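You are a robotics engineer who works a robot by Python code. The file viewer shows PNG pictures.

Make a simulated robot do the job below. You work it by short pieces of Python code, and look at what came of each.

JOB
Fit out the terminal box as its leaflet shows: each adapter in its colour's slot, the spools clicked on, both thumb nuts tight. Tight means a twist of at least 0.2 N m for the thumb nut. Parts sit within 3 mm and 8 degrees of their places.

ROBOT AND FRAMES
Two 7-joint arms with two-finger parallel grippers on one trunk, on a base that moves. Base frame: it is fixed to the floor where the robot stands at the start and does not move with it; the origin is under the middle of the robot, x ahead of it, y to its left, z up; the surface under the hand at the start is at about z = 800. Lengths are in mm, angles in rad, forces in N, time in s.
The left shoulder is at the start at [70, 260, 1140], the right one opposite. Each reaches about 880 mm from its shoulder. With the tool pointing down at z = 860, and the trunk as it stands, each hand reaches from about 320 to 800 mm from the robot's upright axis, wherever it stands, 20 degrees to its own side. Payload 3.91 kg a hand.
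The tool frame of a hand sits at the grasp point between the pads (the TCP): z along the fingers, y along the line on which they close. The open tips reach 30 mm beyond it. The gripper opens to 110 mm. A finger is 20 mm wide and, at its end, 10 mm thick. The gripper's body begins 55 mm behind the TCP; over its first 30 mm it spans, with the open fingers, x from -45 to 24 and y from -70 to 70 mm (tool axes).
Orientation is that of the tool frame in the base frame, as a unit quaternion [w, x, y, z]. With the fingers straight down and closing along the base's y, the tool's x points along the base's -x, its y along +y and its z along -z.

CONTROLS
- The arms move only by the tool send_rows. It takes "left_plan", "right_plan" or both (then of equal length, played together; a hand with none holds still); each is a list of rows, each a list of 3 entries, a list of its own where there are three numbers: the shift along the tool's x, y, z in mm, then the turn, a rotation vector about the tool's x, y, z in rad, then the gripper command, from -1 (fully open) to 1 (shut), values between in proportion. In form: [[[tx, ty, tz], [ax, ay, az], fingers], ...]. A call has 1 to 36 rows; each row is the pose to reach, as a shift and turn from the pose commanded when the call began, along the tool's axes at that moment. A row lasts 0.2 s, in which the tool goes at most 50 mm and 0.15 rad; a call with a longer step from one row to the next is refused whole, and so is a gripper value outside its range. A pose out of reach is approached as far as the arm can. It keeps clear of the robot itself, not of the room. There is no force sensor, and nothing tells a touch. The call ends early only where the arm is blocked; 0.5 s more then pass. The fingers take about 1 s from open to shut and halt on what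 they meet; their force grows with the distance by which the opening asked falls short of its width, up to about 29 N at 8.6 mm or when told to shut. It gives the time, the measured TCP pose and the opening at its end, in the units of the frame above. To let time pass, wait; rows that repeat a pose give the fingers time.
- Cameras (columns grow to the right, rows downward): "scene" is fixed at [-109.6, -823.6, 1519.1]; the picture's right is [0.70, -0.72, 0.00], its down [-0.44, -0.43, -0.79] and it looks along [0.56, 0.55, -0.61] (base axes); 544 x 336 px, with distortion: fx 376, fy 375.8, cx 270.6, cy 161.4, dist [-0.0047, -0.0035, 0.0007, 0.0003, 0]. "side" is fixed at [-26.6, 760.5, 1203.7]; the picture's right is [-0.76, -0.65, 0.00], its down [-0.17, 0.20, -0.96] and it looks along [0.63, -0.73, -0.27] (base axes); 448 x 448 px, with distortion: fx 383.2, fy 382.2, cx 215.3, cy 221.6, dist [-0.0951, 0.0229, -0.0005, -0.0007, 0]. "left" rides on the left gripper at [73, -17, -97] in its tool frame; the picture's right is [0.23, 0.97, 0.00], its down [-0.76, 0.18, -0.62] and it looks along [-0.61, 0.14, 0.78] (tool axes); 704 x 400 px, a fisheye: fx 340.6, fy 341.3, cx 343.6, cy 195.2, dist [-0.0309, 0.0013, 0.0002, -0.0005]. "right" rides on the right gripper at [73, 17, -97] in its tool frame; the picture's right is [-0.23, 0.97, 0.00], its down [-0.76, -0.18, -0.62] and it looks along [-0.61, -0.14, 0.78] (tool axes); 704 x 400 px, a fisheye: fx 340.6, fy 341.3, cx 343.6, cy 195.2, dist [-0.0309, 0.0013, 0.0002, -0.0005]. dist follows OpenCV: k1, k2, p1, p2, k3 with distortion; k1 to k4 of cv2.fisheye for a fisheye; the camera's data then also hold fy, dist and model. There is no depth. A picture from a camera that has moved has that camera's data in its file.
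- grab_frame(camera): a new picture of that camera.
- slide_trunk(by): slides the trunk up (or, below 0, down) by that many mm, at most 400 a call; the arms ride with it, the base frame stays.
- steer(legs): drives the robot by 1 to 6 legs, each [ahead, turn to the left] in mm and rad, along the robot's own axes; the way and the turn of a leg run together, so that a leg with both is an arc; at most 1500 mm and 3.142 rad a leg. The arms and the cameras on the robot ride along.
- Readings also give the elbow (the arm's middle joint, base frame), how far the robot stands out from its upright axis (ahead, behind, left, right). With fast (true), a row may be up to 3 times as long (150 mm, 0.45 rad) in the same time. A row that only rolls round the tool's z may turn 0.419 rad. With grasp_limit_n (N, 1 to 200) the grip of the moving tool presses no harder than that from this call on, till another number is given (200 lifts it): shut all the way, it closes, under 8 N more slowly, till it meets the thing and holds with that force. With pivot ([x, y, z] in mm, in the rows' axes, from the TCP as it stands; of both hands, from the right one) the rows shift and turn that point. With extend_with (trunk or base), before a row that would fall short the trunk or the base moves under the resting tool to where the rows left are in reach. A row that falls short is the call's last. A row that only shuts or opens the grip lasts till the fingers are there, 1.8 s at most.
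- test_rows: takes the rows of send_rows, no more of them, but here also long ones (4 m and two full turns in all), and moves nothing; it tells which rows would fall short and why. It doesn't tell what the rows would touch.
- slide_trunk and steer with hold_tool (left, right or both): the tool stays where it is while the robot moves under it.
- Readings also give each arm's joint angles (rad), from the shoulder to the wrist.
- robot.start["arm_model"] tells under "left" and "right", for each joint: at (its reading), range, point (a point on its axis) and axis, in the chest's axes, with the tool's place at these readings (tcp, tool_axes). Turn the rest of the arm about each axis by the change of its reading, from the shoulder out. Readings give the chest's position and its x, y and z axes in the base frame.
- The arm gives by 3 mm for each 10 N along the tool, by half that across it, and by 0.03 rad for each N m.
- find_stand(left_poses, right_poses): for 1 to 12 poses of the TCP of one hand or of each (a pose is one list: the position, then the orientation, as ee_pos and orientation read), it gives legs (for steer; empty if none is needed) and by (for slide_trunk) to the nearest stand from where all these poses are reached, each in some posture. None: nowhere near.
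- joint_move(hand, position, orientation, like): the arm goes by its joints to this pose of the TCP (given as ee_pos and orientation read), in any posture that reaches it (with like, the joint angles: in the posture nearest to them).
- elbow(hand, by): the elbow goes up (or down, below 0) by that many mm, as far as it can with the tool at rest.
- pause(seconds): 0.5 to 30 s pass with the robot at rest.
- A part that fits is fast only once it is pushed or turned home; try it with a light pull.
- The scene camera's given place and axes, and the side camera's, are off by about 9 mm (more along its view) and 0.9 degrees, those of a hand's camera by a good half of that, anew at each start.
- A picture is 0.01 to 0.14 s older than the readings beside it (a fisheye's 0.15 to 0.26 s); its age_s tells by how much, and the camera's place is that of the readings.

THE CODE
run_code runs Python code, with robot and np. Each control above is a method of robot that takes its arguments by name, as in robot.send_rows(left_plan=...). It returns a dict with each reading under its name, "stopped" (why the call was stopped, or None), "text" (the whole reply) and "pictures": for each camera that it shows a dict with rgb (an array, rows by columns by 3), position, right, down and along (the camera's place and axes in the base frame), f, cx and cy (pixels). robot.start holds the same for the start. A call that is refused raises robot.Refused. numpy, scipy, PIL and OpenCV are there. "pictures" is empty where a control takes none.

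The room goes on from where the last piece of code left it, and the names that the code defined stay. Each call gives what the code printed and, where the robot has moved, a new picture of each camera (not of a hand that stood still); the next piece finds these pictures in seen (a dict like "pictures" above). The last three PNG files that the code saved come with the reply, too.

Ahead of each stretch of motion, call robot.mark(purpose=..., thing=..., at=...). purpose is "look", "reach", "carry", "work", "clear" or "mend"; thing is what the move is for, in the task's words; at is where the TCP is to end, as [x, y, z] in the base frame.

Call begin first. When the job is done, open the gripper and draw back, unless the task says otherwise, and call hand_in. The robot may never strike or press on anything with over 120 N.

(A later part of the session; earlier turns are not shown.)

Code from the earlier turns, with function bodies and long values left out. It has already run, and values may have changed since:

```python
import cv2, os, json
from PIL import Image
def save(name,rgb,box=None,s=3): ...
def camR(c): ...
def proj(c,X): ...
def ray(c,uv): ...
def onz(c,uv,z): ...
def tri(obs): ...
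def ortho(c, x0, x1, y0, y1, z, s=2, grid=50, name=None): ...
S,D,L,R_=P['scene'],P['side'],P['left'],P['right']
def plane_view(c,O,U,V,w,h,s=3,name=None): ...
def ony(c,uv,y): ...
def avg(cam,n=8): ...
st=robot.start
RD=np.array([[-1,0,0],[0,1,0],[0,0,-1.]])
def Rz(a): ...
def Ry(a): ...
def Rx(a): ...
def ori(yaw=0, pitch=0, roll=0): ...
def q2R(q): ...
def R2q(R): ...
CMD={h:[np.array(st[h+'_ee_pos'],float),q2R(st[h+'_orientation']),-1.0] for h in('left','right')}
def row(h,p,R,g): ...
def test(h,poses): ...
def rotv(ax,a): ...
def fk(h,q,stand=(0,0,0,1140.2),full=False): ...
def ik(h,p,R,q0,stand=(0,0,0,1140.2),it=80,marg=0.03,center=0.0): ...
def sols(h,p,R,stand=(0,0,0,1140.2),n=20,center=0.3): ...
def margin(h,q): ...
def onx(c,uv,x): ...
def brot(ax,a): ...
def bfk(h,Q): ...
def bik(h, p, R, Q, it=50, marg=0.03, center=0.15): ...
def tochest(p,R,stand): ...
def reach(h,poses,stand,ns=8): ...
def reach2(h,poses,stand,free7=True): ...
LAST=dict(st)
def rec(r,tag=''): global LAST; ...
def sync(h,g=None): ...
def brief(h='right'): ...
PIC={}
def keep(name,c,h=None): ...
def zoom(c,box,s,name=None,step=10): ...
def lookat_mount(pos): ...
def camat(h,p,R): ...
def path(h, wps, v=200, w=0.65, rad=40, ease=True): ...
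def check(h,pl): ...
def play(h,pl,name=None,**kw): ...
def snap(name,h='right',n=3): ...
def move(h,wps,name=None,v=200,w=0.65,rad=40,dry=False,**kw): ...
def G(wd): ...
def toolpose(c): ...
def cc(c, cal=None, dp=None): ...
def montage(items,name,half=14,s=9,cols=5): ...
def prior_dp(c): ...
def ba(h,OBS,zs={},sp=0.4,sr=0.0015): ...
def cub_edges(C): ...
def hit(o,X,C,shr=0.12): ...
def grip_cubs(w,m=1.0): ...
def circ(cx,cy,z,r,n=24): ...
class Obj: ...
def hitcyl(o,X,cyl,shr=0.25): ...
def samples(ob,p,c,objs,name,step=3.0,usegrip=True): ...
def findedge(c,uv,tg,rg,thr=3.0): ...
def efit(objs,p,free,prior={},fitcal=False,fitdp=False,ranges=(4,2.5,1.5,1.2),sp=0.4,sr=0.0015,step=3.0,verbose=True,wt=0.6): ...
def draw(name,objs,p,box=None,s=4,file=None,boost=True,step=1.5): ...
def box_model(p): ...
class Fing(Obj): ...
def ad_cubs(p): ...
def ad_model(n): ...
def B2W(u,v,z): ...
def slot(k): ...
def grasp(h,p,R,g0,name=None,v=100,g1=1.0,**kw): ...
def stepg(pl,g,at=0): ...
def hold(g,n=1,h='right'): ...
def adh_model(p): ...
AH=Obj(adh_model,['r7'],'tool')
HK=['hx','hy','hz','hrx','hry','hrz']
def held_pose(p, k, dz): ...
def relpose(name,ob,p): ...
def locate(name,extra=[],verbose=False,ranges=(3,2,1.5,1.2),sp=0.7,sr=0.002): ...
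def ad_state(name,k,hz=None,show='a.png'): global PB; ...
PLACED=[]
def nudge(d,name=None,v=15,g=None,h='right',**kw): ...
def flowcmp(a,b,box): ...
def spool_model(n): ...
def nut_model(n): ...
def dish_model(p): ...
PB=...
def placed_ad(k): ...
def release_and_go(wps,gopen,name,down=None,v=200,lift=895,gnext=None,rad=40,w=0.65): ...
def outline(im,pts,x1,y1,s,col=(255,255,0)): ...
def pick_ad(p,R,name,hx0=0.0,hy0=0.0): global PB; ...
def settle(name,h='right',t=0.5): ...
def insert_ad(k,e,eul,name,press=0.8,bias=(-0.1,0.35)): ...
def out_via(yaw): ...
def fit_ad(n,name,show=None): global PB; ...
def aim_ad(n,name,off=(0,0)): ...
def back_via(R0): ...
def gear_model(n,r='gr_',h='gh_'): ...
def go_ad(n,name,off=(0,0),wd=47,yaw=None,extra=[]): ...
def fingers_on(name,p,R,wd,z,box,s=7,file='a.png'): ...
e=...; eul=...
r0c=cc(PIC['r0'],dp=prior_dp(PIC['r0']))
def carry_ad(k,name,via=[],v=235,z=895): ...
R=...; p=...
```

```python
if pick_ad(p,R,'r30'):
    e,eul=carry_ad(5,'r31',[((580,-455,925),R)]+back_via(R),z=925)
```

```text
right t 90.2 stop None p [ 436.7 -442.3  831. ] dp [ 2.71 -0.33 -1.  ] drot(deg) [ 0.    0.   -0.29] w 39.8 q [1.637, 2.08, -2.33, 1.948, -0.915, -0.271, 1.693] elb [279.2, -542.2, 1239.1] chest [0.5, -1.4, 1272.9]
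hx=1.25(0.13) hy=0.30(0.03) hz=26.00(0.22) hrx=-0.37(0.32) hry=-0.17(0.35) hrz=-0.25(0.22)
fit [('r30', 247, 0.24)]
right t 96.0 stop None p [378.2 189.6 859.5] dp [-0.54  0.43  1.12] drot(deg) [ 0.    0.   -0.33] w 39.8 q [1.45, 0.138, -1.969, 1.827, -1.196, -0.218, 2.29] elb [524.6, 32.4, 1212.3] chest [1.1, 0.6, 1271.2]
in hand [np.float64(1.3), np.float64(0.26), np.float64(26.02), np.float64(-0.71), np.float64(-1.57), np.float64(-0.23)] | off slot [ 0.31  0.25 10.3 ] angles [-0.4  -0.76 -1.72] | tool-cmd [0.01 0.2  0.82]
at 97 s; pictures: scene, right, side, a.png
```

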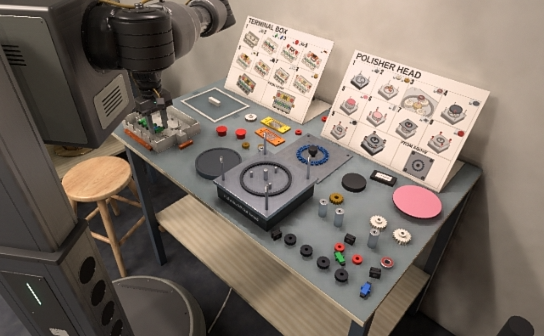

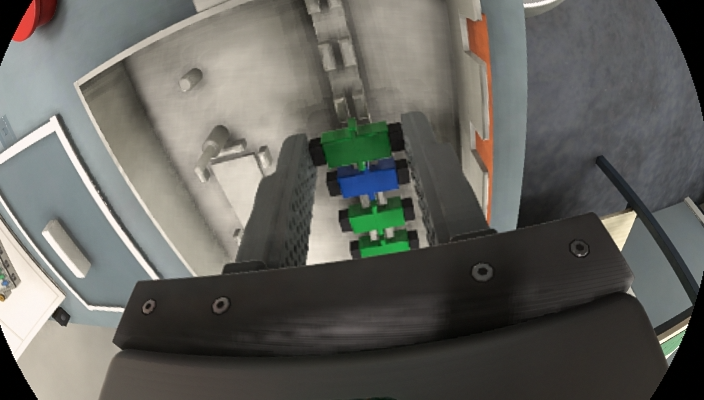

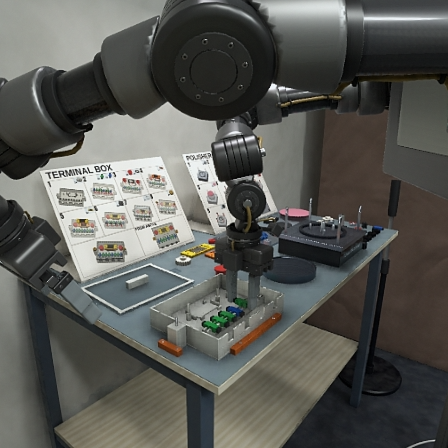

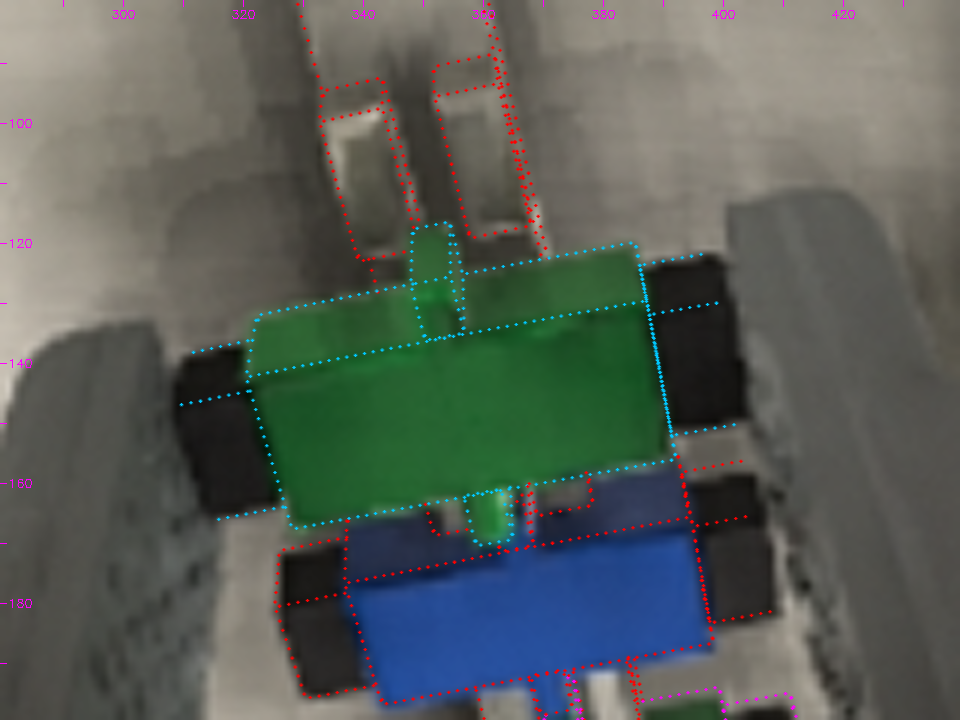

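```python
e2,eul2=insert_ad(5,e,eul,'r32')
PB.update(g5x=396,g5y=-545,b2x=367,b2y=-634)
fit_ad('g5','r29'); fit_ad('b2','r29')
ortho(cc(PIC['r29']),340,480,-670,-480,809,7,10,'b.png');
```

```text
right t 98.0 stop None p [377.5 189.5 849. ] dp [-0.83  0.25  1.72] drot(deg) [-0.08  0.08  0.15] w 39.8 q [1.431, 0.134, -1.977, 1.806, -1.183, -0.232, 2.265] elb [524.6, 31.9, 1206.5] chest [0.8, 0.1, 1271.4]
in hand [np.float64(0.76), np.float64(0.02), np.float64(26.27), np.float64(0.01), np.float64(-0.59), np.float64(-0.02)] | off slot [-0.15  0.73  0.19] angles [-0.08  0.03 -0.72] | tool-cmd [-0.39  0.13  2.05]
g5x=394.80(0.04) g5y=-546.71(0.05) g5a=63.22(0.20)
fit [('r29', 209, 0.28)]
b2x=365.97(0.10) b2y=-635.88(0.24) b2a=9.76(0.93)
fit [('r29', 61, 0.17)]
at 99 s; pictures: scene, right, side, a.png, b.png
```

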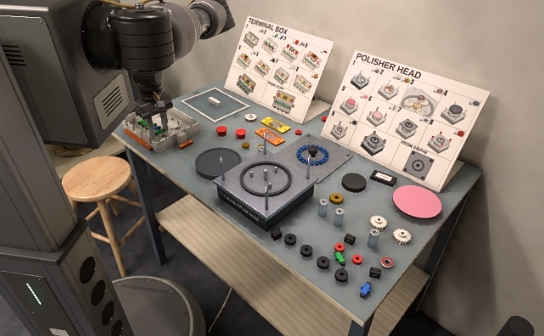

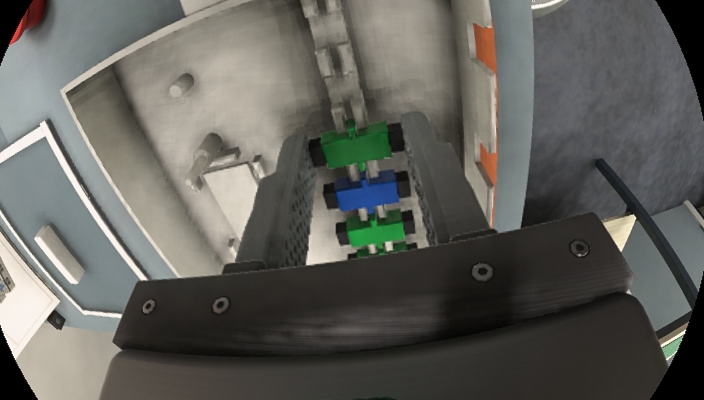

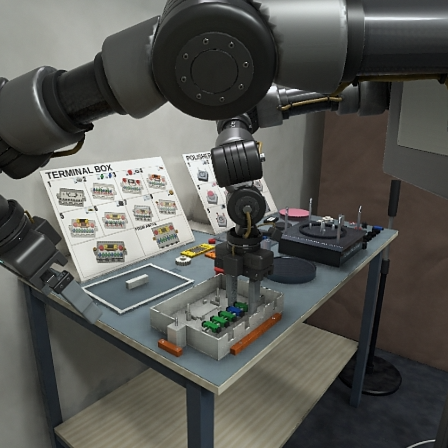

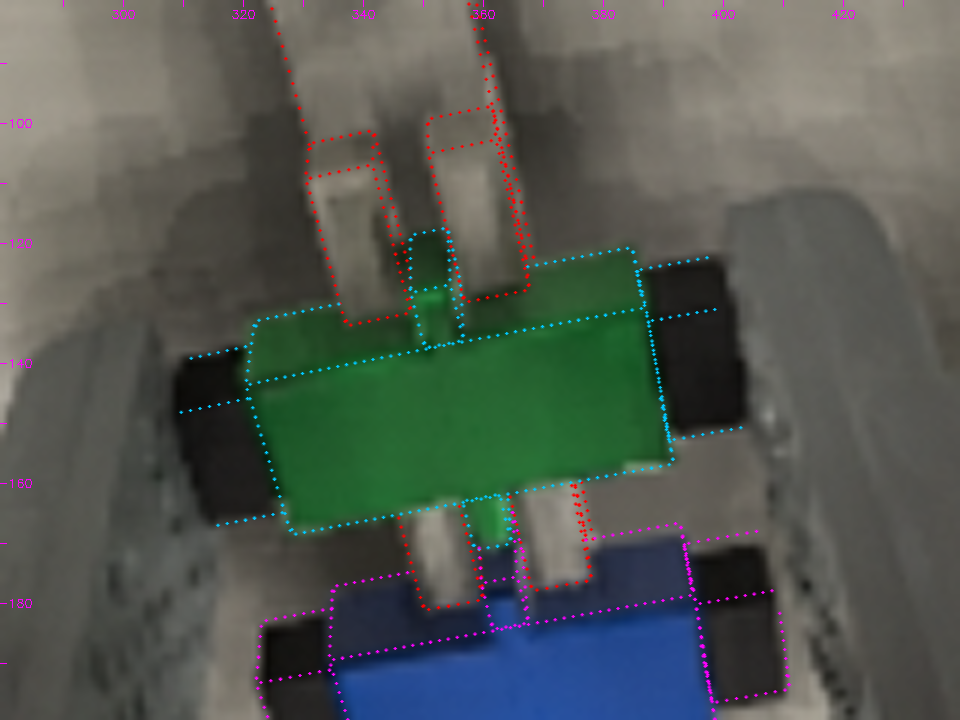

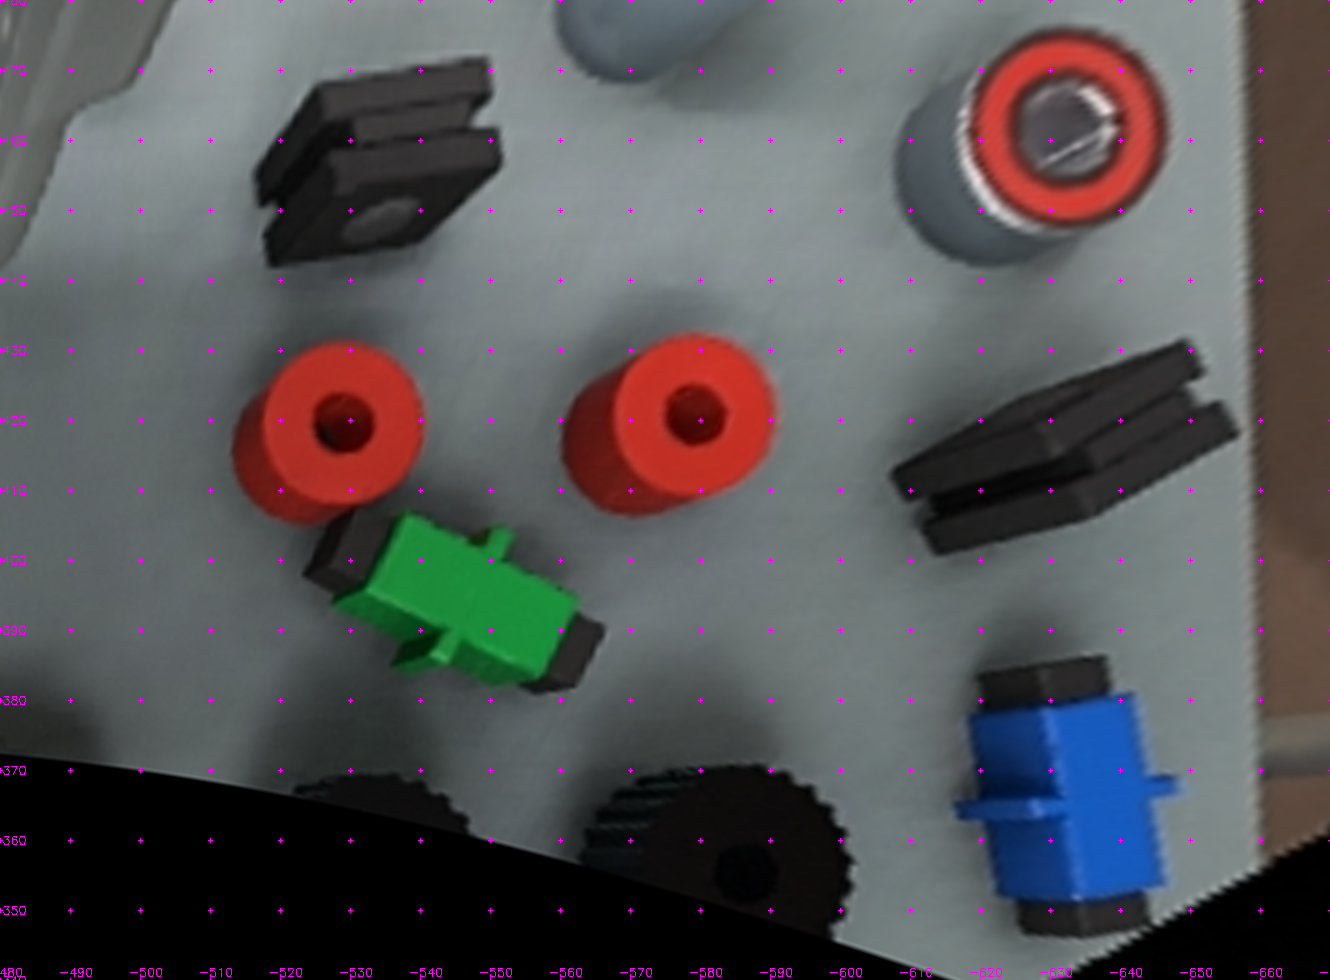

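```python
PLACED.append(placed_ad(5))
if go_ad('g5','r33',off=(0,9.3),yaw=PB['g5a']-90,wd=47,extra=[((580,-470,925),ori(-20),0),((450,-520,925),ori(-26),0)]):
    fit_ad('g5','r33'); p,R=aim_ad('g5','r33',(0,9.3)); print(p-CMD['right'][0])
    fingers_on('r33',p,R,47,811,(335,445,-605,-495),8)
    print(tri([(cc(PIC['r29']),(180.5,103.5)),(r0c,(222,18.5))]))
```

```text
right t 104.9 stop None p [ 386.2 -541.6  855.3] dp [-0.3   0.92 -1.7 ] drot(deg) [ 0.    0.   -0.04] w 46.9 q [1.571, 2.309, -2.164, 1.785, -0.988, -0.12, 2.107] elb [191.8, -547.3, 1253.1] chest [1.1, 0.0, 1271.5]
g5x=394.83(0.04) g5y=-546.87(0.04) g5a=63.46(0.21)
fit [('r33', 238, 0.25)]
[  0.11  -0.64 -25.  ]
(array([ 432.32, -574.89,  763.27]), [array([-26. ,  -4.7]), array([13. ,  0.5])])
at 105 s; pictures: scene, right, side, a.png
```

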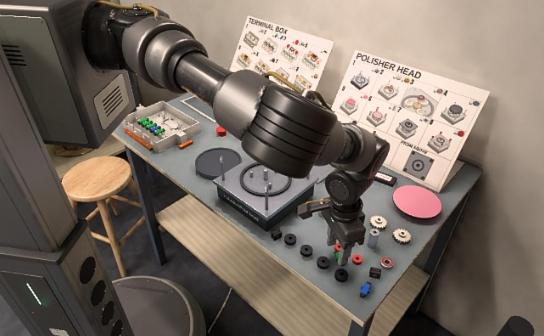

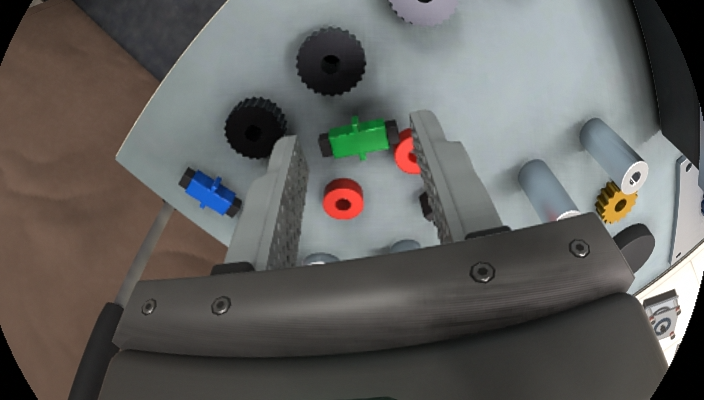

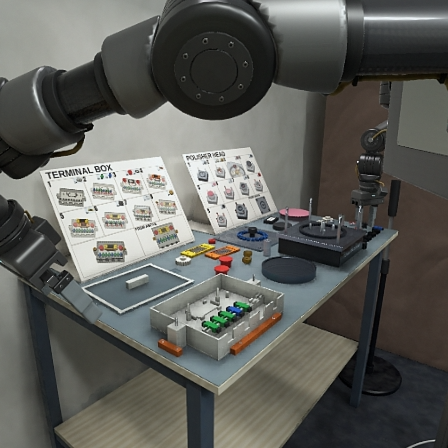

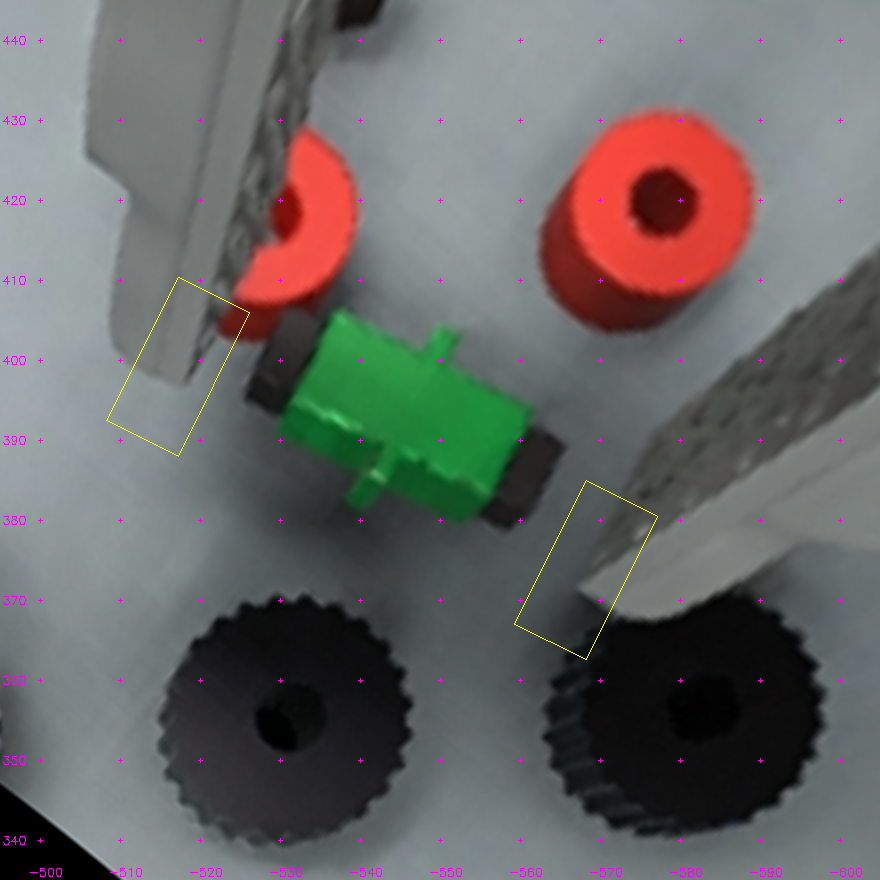

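```python
p,R=aim_ad('g5','r33',(1.4,9.2))
if pick_ad(p,R,'r34',hx0=-9.2):
    settle('r35',t=0.8); AH.views=['r35']; q=efit([AH],PB,HK,{'hz':(PB['hz'],0.2),'hrx':(0,0.5),'hry':(0,0.5)},ranges=(3,2,1.5,1.2),step=2)
    print(LAST['right_width']); draw('r35',[AH],q,(230,80,480,230),5,'a.png')
```

```text
right t 108.0 stop None p [ 388.2 -541.7  833. ] dp [0.87 0.25 1.  ] drot(deg) [0.03 0.11 0.19] w 39.9 q [1.63, 2.288, -2.257, 1.735, -0.942, -0.138, 2.075] elb [199.3, -547.0, 1236.5] chest [1.2, 0.2, 1271.5]
hx=-8.37(0.15) hy=0.10(0.04) hz=25.94(0.23) hrx=-0.03(0.34) hry=-0.17(0.36) hrz=-1.00(0.25)
fit [('r34', 244, 0.32)]
hx=-8.35(0.12) hy=0.11(0.04) hz=25.88(0.17) hrx=-0.10(0.34) hry=-0.18(0.36) hrz=-0.97(0.25)
fit [('r35', 247, 0.29)]
39.9
at 109 s; pictures: scene, right, side, a.png
```

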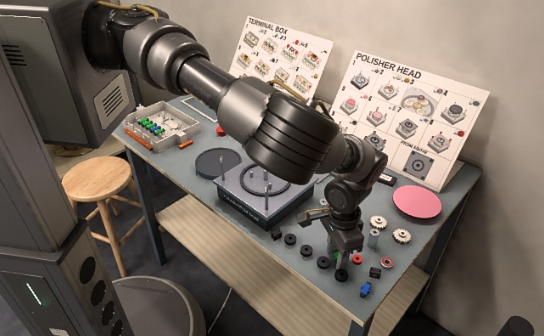

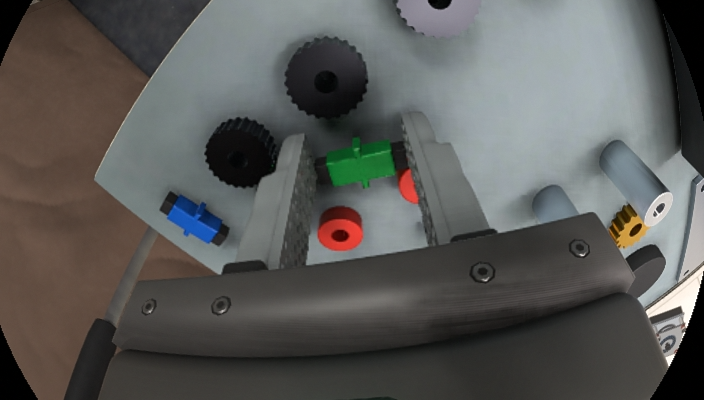

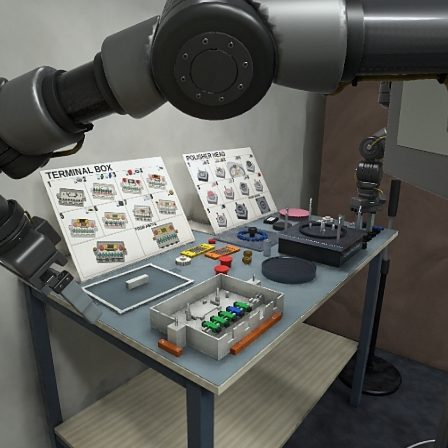

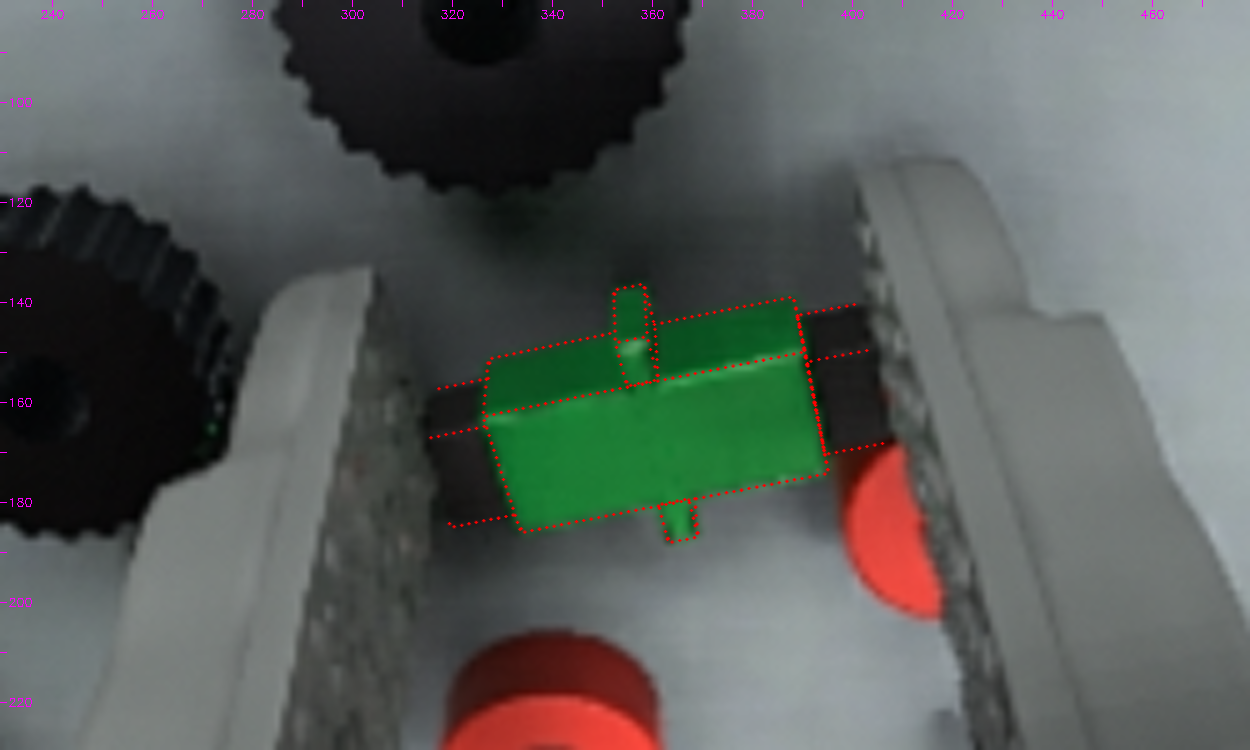

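```python
e,eul=carry_ad(6,'r36',[((450,-520,925),R),((580,-470,925),R)]+back_via(R),z=915)
```

```text
right t 114.9 stop None p [380.1 154.4 858.2] dp [ 0.65 -0.15 -0.12] drot(deg) [ 0.08  0.08 -0.04] w 39.9 q [1.47, 0.201, -2.005, 1.955, -1.178, -0.257, 2.344] elb [538.2, 10.9, 1216.6] chest [-0.4, -0.7, 1268.3]
in hand [np.float64(-8.58), np.float64(0.26), np.float64(25.94), np.float64(-0.28), np.float64(3.23), np.float64(-1.12)] | off slot [ 0.39 -0.18  9.3 ] angles [ 0.43 -0.42  3.23] | tool-cmd [ 0.07 -0.   -0.21]
at 115 s; pictures: scene, right, side, a.png
```

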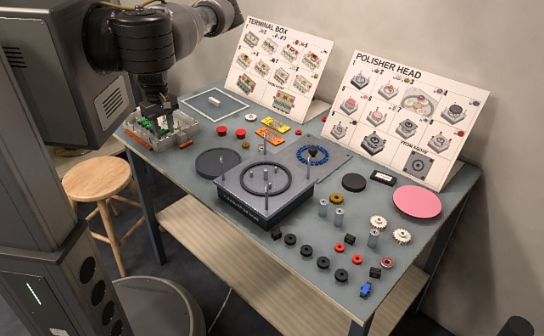

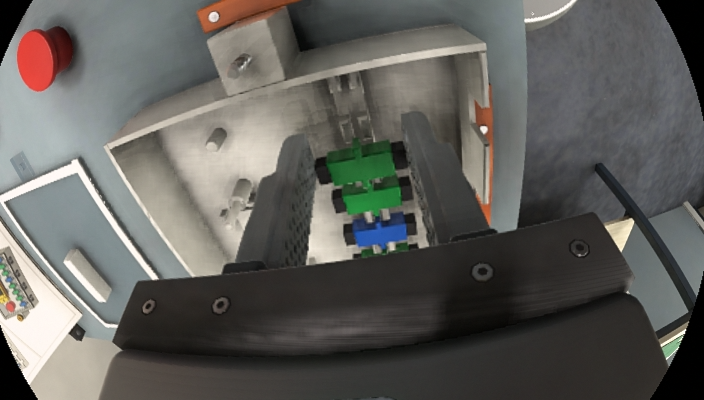

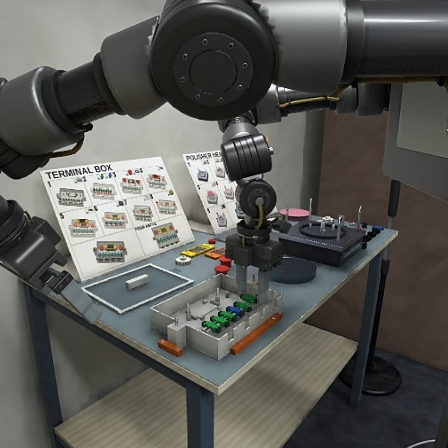

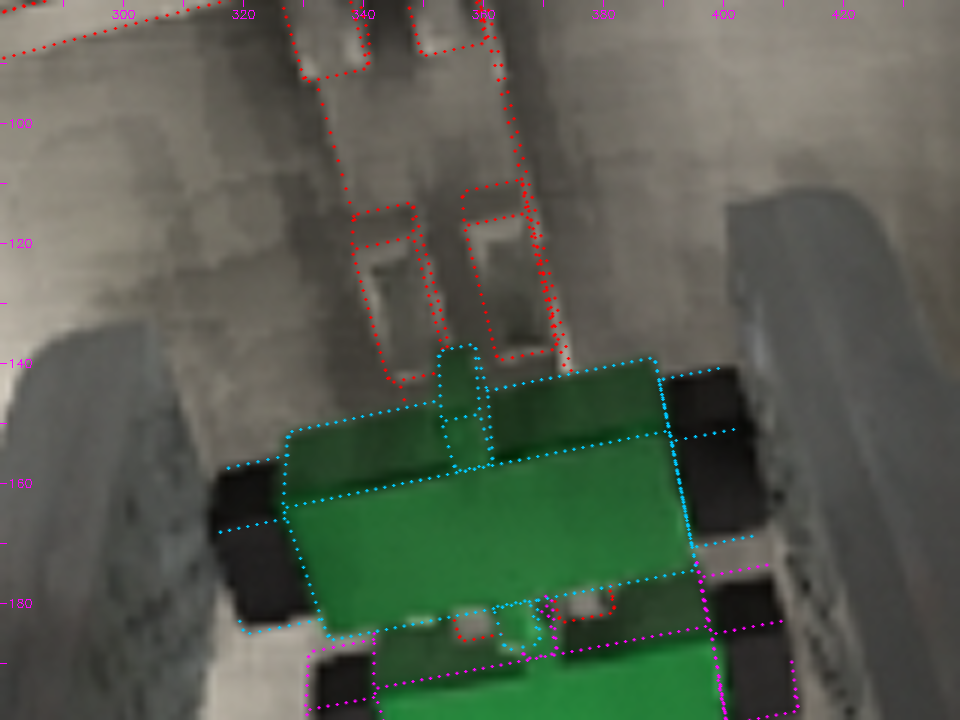

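```python
e2,eul2=insert_ad(6,e,eul,'r37',bias=(-0.1,0.15))
PB.update(b2x=366,b2y=-635.9,b2a=9.8); fit_ad('b2','r35')
if abs(e2[2])<1.6 and np.abs(e2[:2]).max()<1.2:
    PLACED.append(placed_ad(6))
    if go_ad('b2','r38',off=(-0.8,0),wd=47,extra=[((560,-520,925),ori(99),0)]):
        fit_ad('b2','r38'); p,R=aim_ad('b2','r38',(-0.8,0)); print(p-CMD['right'][0])
        fingers_on('r38',p,R,47,811,(320,440,-680,-570),6,'b.png')
```

```text
right t 116.6 stop None p [379.4 154.9 849.5] dp [0.44 0.03 1.28] drot(deg) [-0.    0.16 -0.04] w 39.9 q [1.45, 0.195, -2.012, 1.93, -1.171, -0.269, 2.327] elb [536.7, 12.0, 1210.9] chest [-0.6, -1.0, 1268.3]
in hand [np.float64(-8.55), np.float64(0.33), np.float64(26.08), np.float64(-0.65), np.float64(4.26), np.float64(-1.54)] | off slot [-0.15 -0.05  0.62] angles [ 0.83 -0.77  4.29] | tool-cmd [ 0.11 -0.07  1.35]
b2x=365.98(0.04) b2y=-636.49(0.05) b2a=9.59(0.23)
fit [('r35', 226, 0.17)]
right t 123.9 stop None p [ 365.4 -637.2  858.3] dp [ 0.21 -0.58  1.3 ] drot(deg) [-0.24 -0.1  -0.34] w 46.8 q [1.564, 2.311, -2.196, 1.443, -0.942, 0.077, -0.379] elb [190.5, -552.4, 1257.1] chest [-0.2, -0.1, 1272.8]
b2x=366.30(0.04) b2y=-637.28(0.05) b2a=9.69(0.19)
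fit [('r38', 246, 0.35)]
[ -0.13   0.02 -25.  ]
at 124 s; pictures: scene, right, side, a.png, b.png
```

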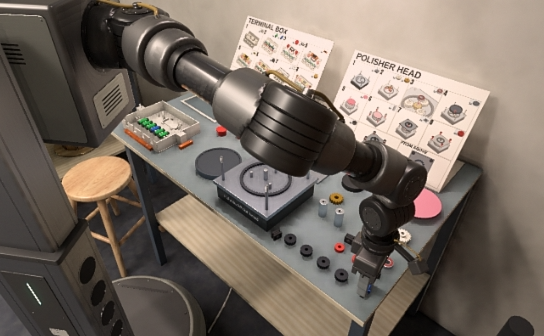

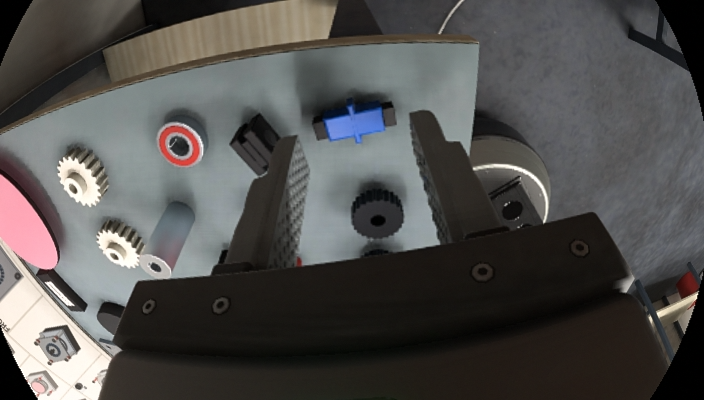

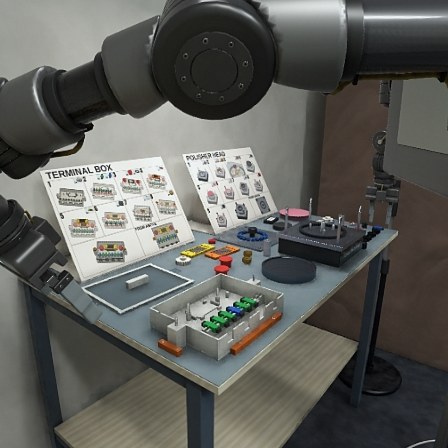

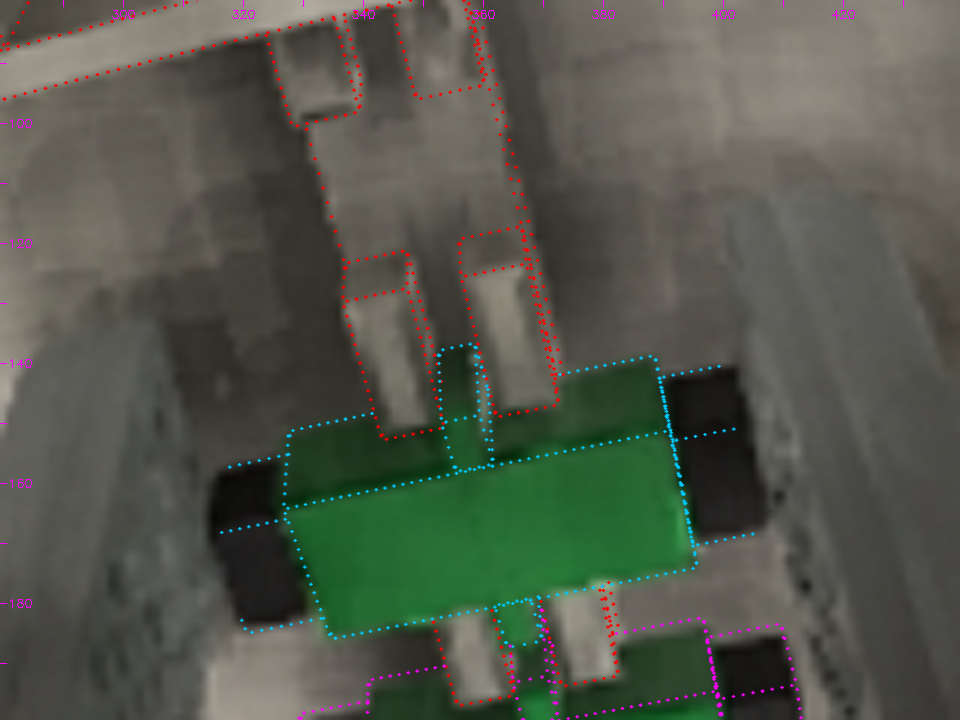

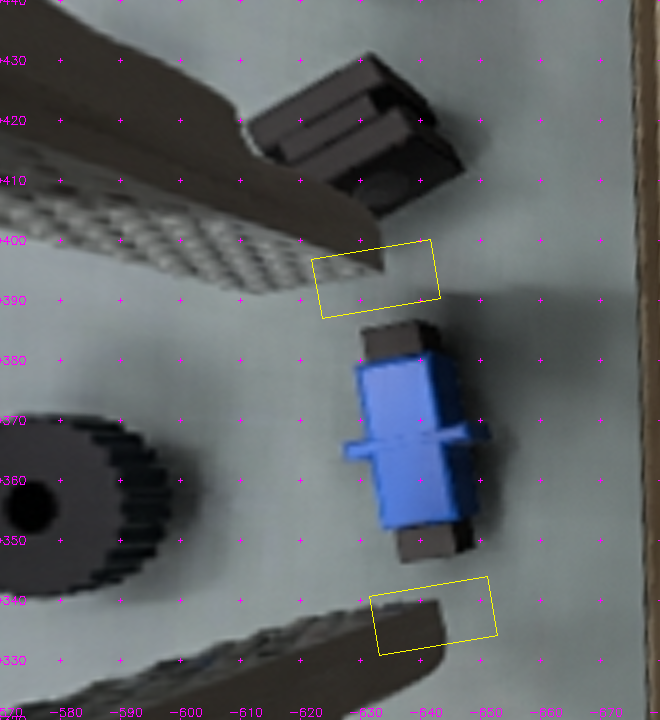

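```python
if pick_ad(p,R,'r39'):
    e,eul=carry_ad(0,'r40',[((560,-520,925),R)]+back_via(R),z=915)
```

```text
right t 126.8 stop None p [ 364.9 -637.1  832.2] dp [-0.16 -0.5   0.2 ] drot(deg) [-0.16 -0.01  0.13] w 39.6 q [1.628, 2.29, -2.283, 1.389, -0.904, 0.072, -0.405] elb [199.8, -547.5, 1240.0] chest [0.0, -0.2, 1272.8]
hx=0.42(0.15) hy=-0.17(0.04) hz=26.30(0.24) hrx=-0.21(0.33) hry=0.36(0.43) hrz=-0.58(0.24)
fit [('r39', 217, 0.36)]
right t 133.6 stop None p [375.8 315.4 857.6] dp [-0.02  2.1  -1.07] drot(deg) [ 0.08  0.08 -0.33] w 39.5 q [1.456, -0.147, -1.965, 1.295, -1.175, -0.01, 2.08] elb [456.6, 115.4, 1213.7] chest [-0.5, 1.0, 1269.9]
in hand [np.float64(0.56), np.float64(0.09), np.float64(26.27), np.float64(-0.62), np.float64(-2.3), np.float64(-0.48)] | off slot [0.3  0.67 9.56] angles [-0.07 -0.59 -2.44] | tool-cmd [-0.23  0.65  0.03]
at 134 s; pictures: scene, right, side, a.png
```

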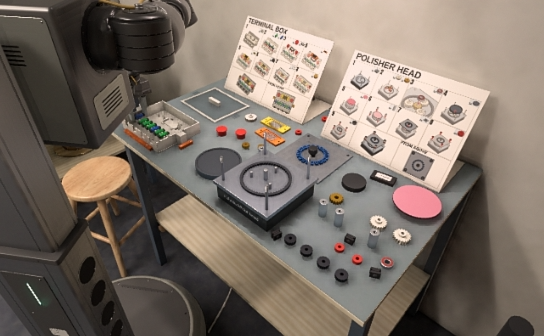

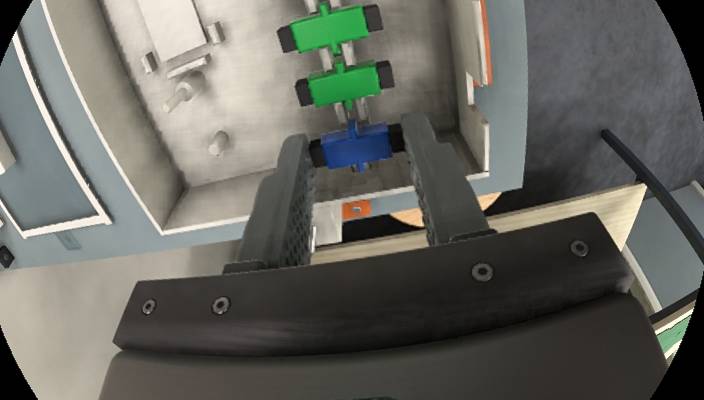

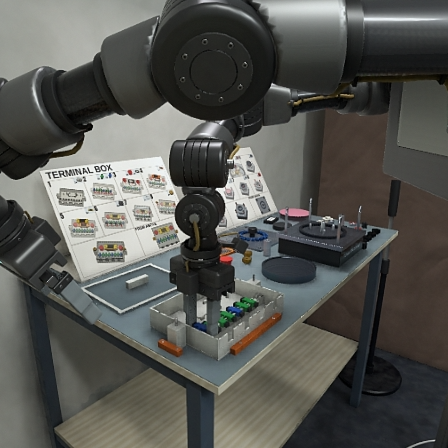

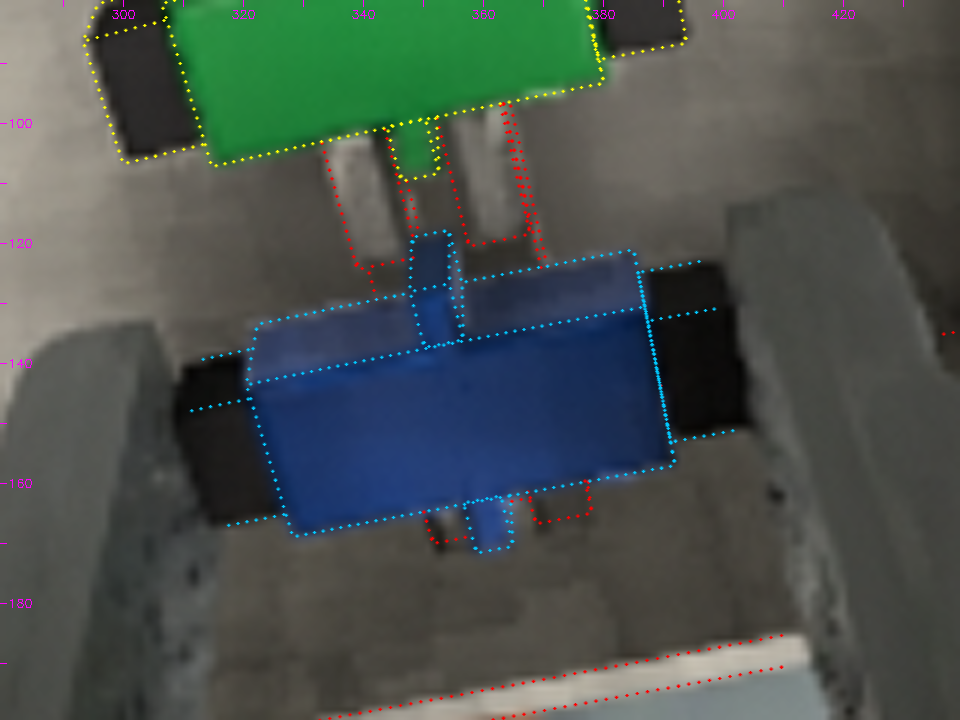

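```python
e2,eul2=insert_ad(0,e,eul,'r41')
PLACED.append(placed_ad(0))
for n in('r0','r1'): PIC[n]['dp']=prior_dp(PIC[n])
r1c=cc(PIC['r1']); r0c=cc(PIC['r0'])
print('L bottom',onz(r1c,(294,78),802),'R bottom',onz(r1c,(247.5,56.5),802),'R foot far',onz(r1c,(227,143),802),'table back',onz(r1c,(240,152),800.8),onz(r1c,(262,158),800.8))
print('L far bottom',onz(r1c,(488,154),802),'R far bottom',onz(r1c,(46,19),802),onz(r0c,(282,219),802))
print('blue',onz(r1c,(259,128),809),onz(r1c,(255.5,145),809),'red',onz(r1c,(260.5,112),811),onz(r1c,(288.5,48.5),811))
print('L top',tri([(r1c,(239.5,241)),(PIC['s1'],(110+897/4,10+125/4))]),'R top',tri([(r1c,(174.5,214)),(PIC['s1'],(110+980/4,10+158/4))]))
zoom(PIC['r1'],(0,0,330,260),4,'b.png');
```

```text
right t 135.2 stop None p [375.4 312.5 847.6] dp [-0.02 -0.48 -0.71] drot(deg) [ 0.08  0.08 -0.17] w 39.5 q [1.436, -0.15, -1.974, 1.278, -1.164, -0.019, 2.068] elb [452.5, 112.1, 1209.1] chest [-0.2, 0.6, 1269.9]
in hand [np.float64(0.69), np.float64(0.07), np.float64(25.97), np.float64(-0.88), np.float64(-1.91), np.float64(-1.03)] | off slot [-0.31 -0.13  0.75] angles [ 0.49 -0.84 -2.  ] | tool-cmd [-0.43  0.36  1.28]
L bottom [779.73 -99.65 802.  ] R bottom [ 769.18 -192.69  802.  ] R foot far [ 958.61 -185.66  802.  ] table back [ 970.31 -154.31  800.8 ] [ 966.94 -106.41  800.8 ]
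L far bottom [766.74 322.52 802.  ] R far bottom [ 793.27 -710.22  802.  ] [ 781.85 -608.76  802.  ]
blue [ 897.22 -130.3   809.  ] [ 936.63 -126.84  809.  ] red [ 862.31 -136.8   811.  ] [ 728.24 -126.98  811.  ]
L top (array([ 942.67,  -97.25, 1055.18]), [array([-0.7,  0.8]), array([-0.4,  0.3])]) R top (array([ 922.22, -196.82, 1061.19]), [array([ 0.5, -0.6]), array([ 0.3, -0.3])])
at 136 s; pictures: scene, right, side, a.png, b.png
```

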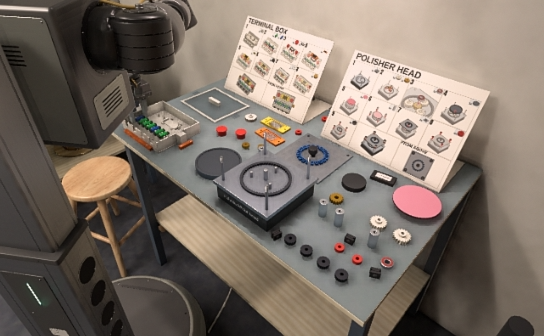

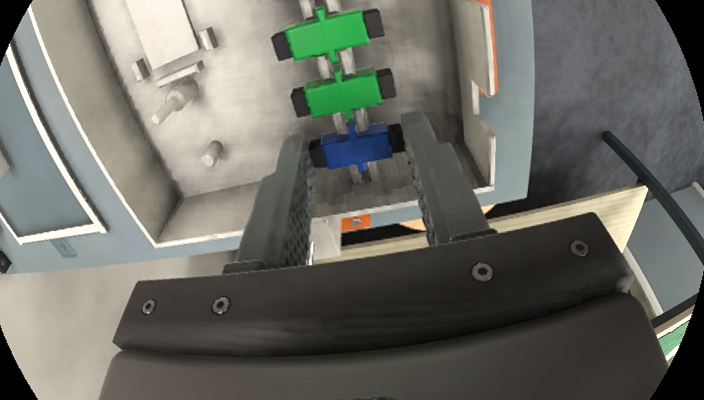

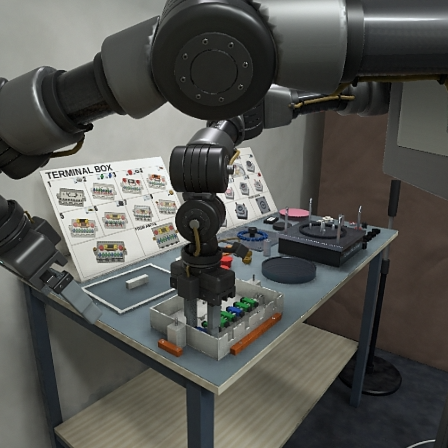

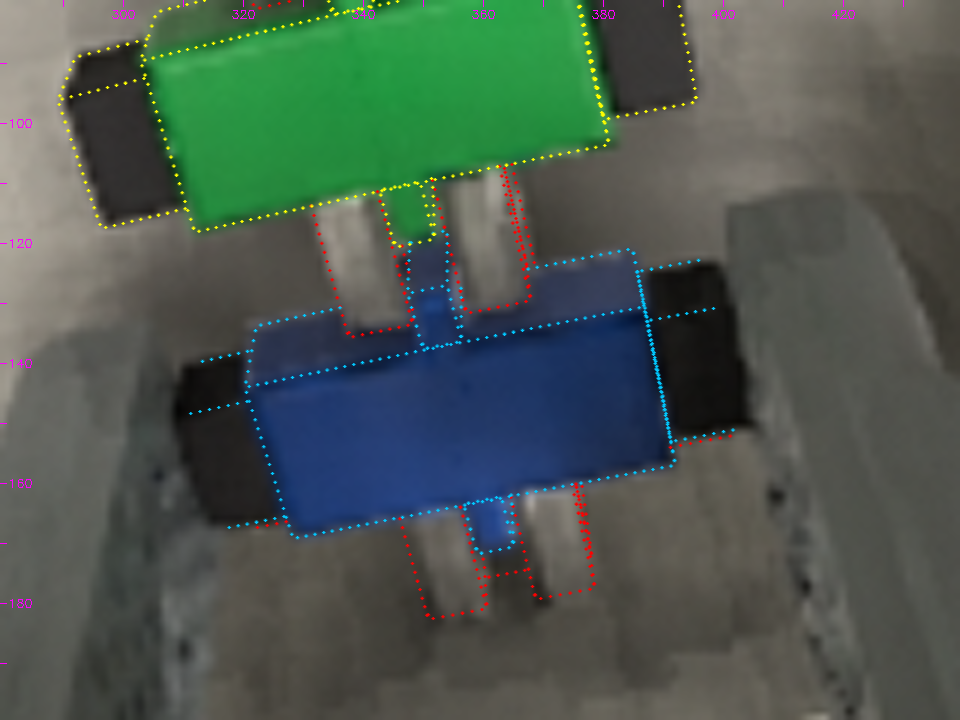

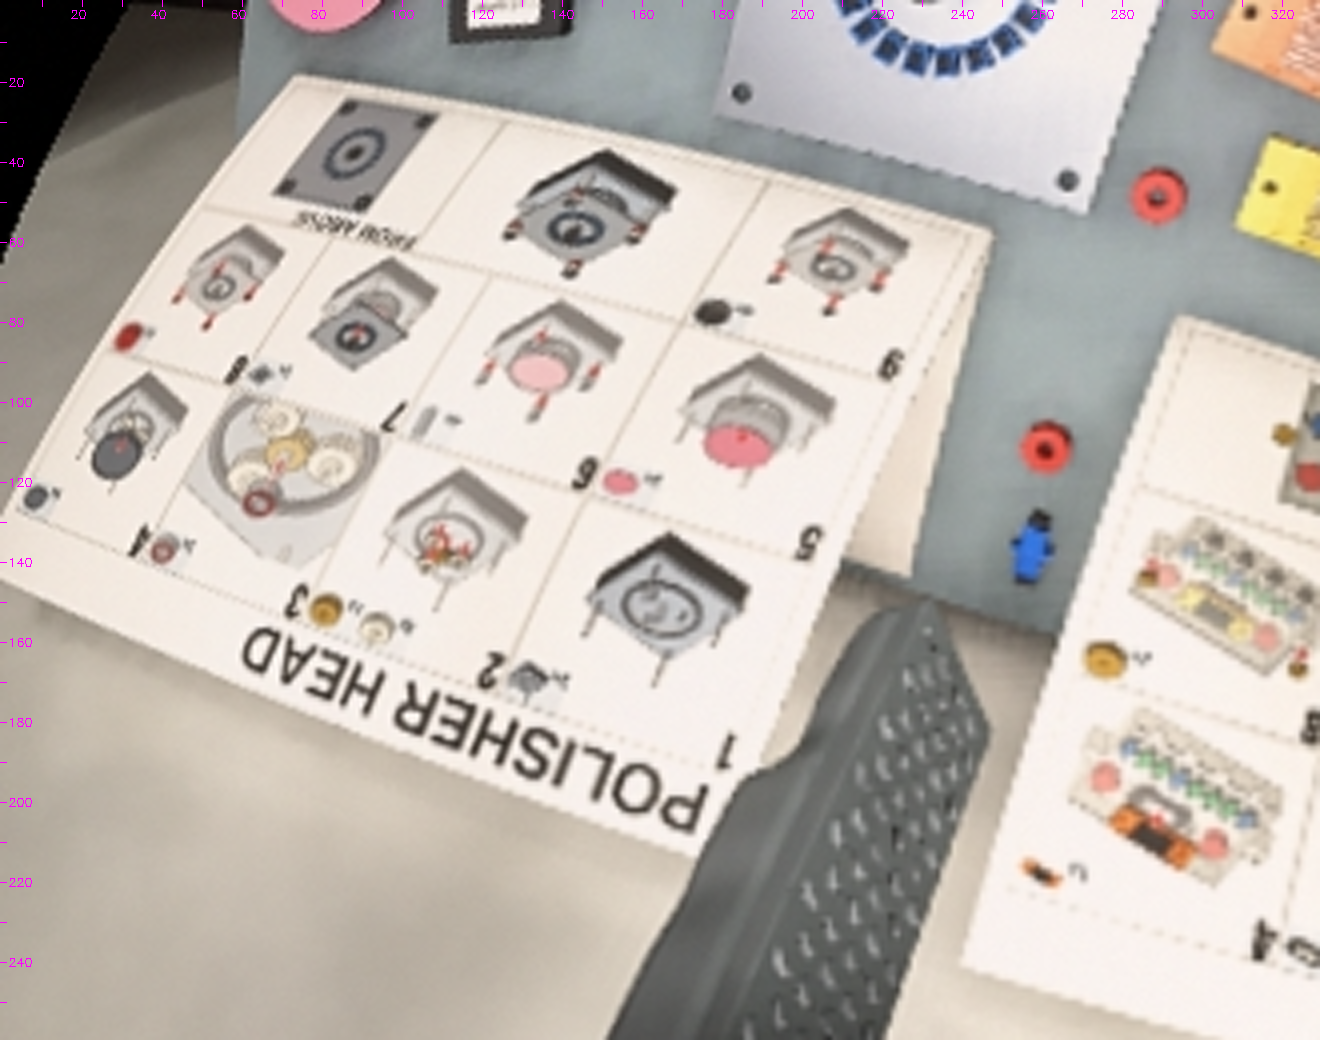

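```python
snap('d2','side',2); snap('s2','scene',2); snap('l3','left',2)
def tool_view(c,tp,tR,plane,off,ext,s=4,name=None):
    # picture of camera c laid on a plane of the tool frame; ext=(a0,a1,z0,z1); fingers point down
    a0,a1,z0,z1=ext; U=tR[:,0 if plane=='x' else 1]; N=tR[:,1 if plane=='x' else 0]
    im=plane_view(c,tp+N*off+U*a0+tR[:,2]*z0,U,tR[:,2],a1-a0,z1-z0,s).copy()
    im=np.clip((im/255.)**0.6*255,0,255).astype(np.uint8)
    for a in range(int(np.ceil(a0/20)*20),a1,20):
        for z in range(int(np.ceil(z0/20)*20),z1,20): cv2.drawMarker(im,(int((a-a0)*s),int((z-z0)*s)),(255,0,255),cv2.MARKER_CROSS,5,1)
        cv2.putText(im,str(a),(int((a-a0)*s)-10,12),0,0.4,(255,0,255),1)
    for z in range(int(np.ceil(z0/20)*20),z1,20): cv2.putText(im,str(z),(2,int((z-z0)*s)+4),0,0.4,(255,0,255),1)
    if name: Image.fromarray(im).save(name)
    return im
def gam(im,g=0.6): return np.clip((im/255.)**g*255,0,255).astype(np.uint8)
r=PIC['r1']['rd']; print('view dirs in tool frames:')
for nm,cam,p,R in (('d1 right',PIC['d1'],np.array(r['right_ee_pos']),q2R(r['right_orientation'])),('d1 left',PIC['d1'],np.array(r['left_ee_pos']),q2R(r['left_orientation'])),('d0 left',D,np.array(st['left_ee_pos']),RD),('s0 right',S,np.array(st['right_ee_pos']),RD),('d2 right',PIC['d2'],CMD['right'][0],CMD['right'][1])):
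    print(nm,R.T@(cam['position']-p))
a=tool_view(D,np.array(st['left_ee_pos']),RD,'x',0,(-120,160,-300,50),2.5); b=tool_view(D,np.array(st['left_ee_pos']),RD,'y',0,(-140,140,-300,50),2.5)
Image.fromarray(np.hstack([a,b])).save('a.png')
a=tool_view(PIC['d1'],np.array(r['right_ee_pos']),q2R(r['right_orientation']),'x',0,(-120,160,-260,50),3); b=tool_view(PIC['d1'],np.array(r['left_ee_pos']),q2R(r['left_orientation']),'x',0,(-120,160,-260,50),3)
Image.fromarray(np.hstack([a,b])).save('b.png')
save('c.png',gam(PIC['d2']['rgb']),(140,110,280,350),5)
print(os.listdir('pics')[:10],len(os.listdir('pics')))
```

```text
view dirs in tool frames:
d1 right [  52.3  1048.42   77.3 ]
d1 left [133.18 605.39  53.07]
d0 left [584.3 735.  -76.4]
s0 right [ 587.4 -406.7 -366.9]
d2 right [-452.09  396.89 -355.39]
['213_right.png', '001_scene.png', '221_right.png', '178_left.png', '088_left.png', '090_right.png', '149_right.json', '162_left.png', '139_right.png', '151_right.png'] 530
at 136 s; pictures: a.png, b.png, c.png
```

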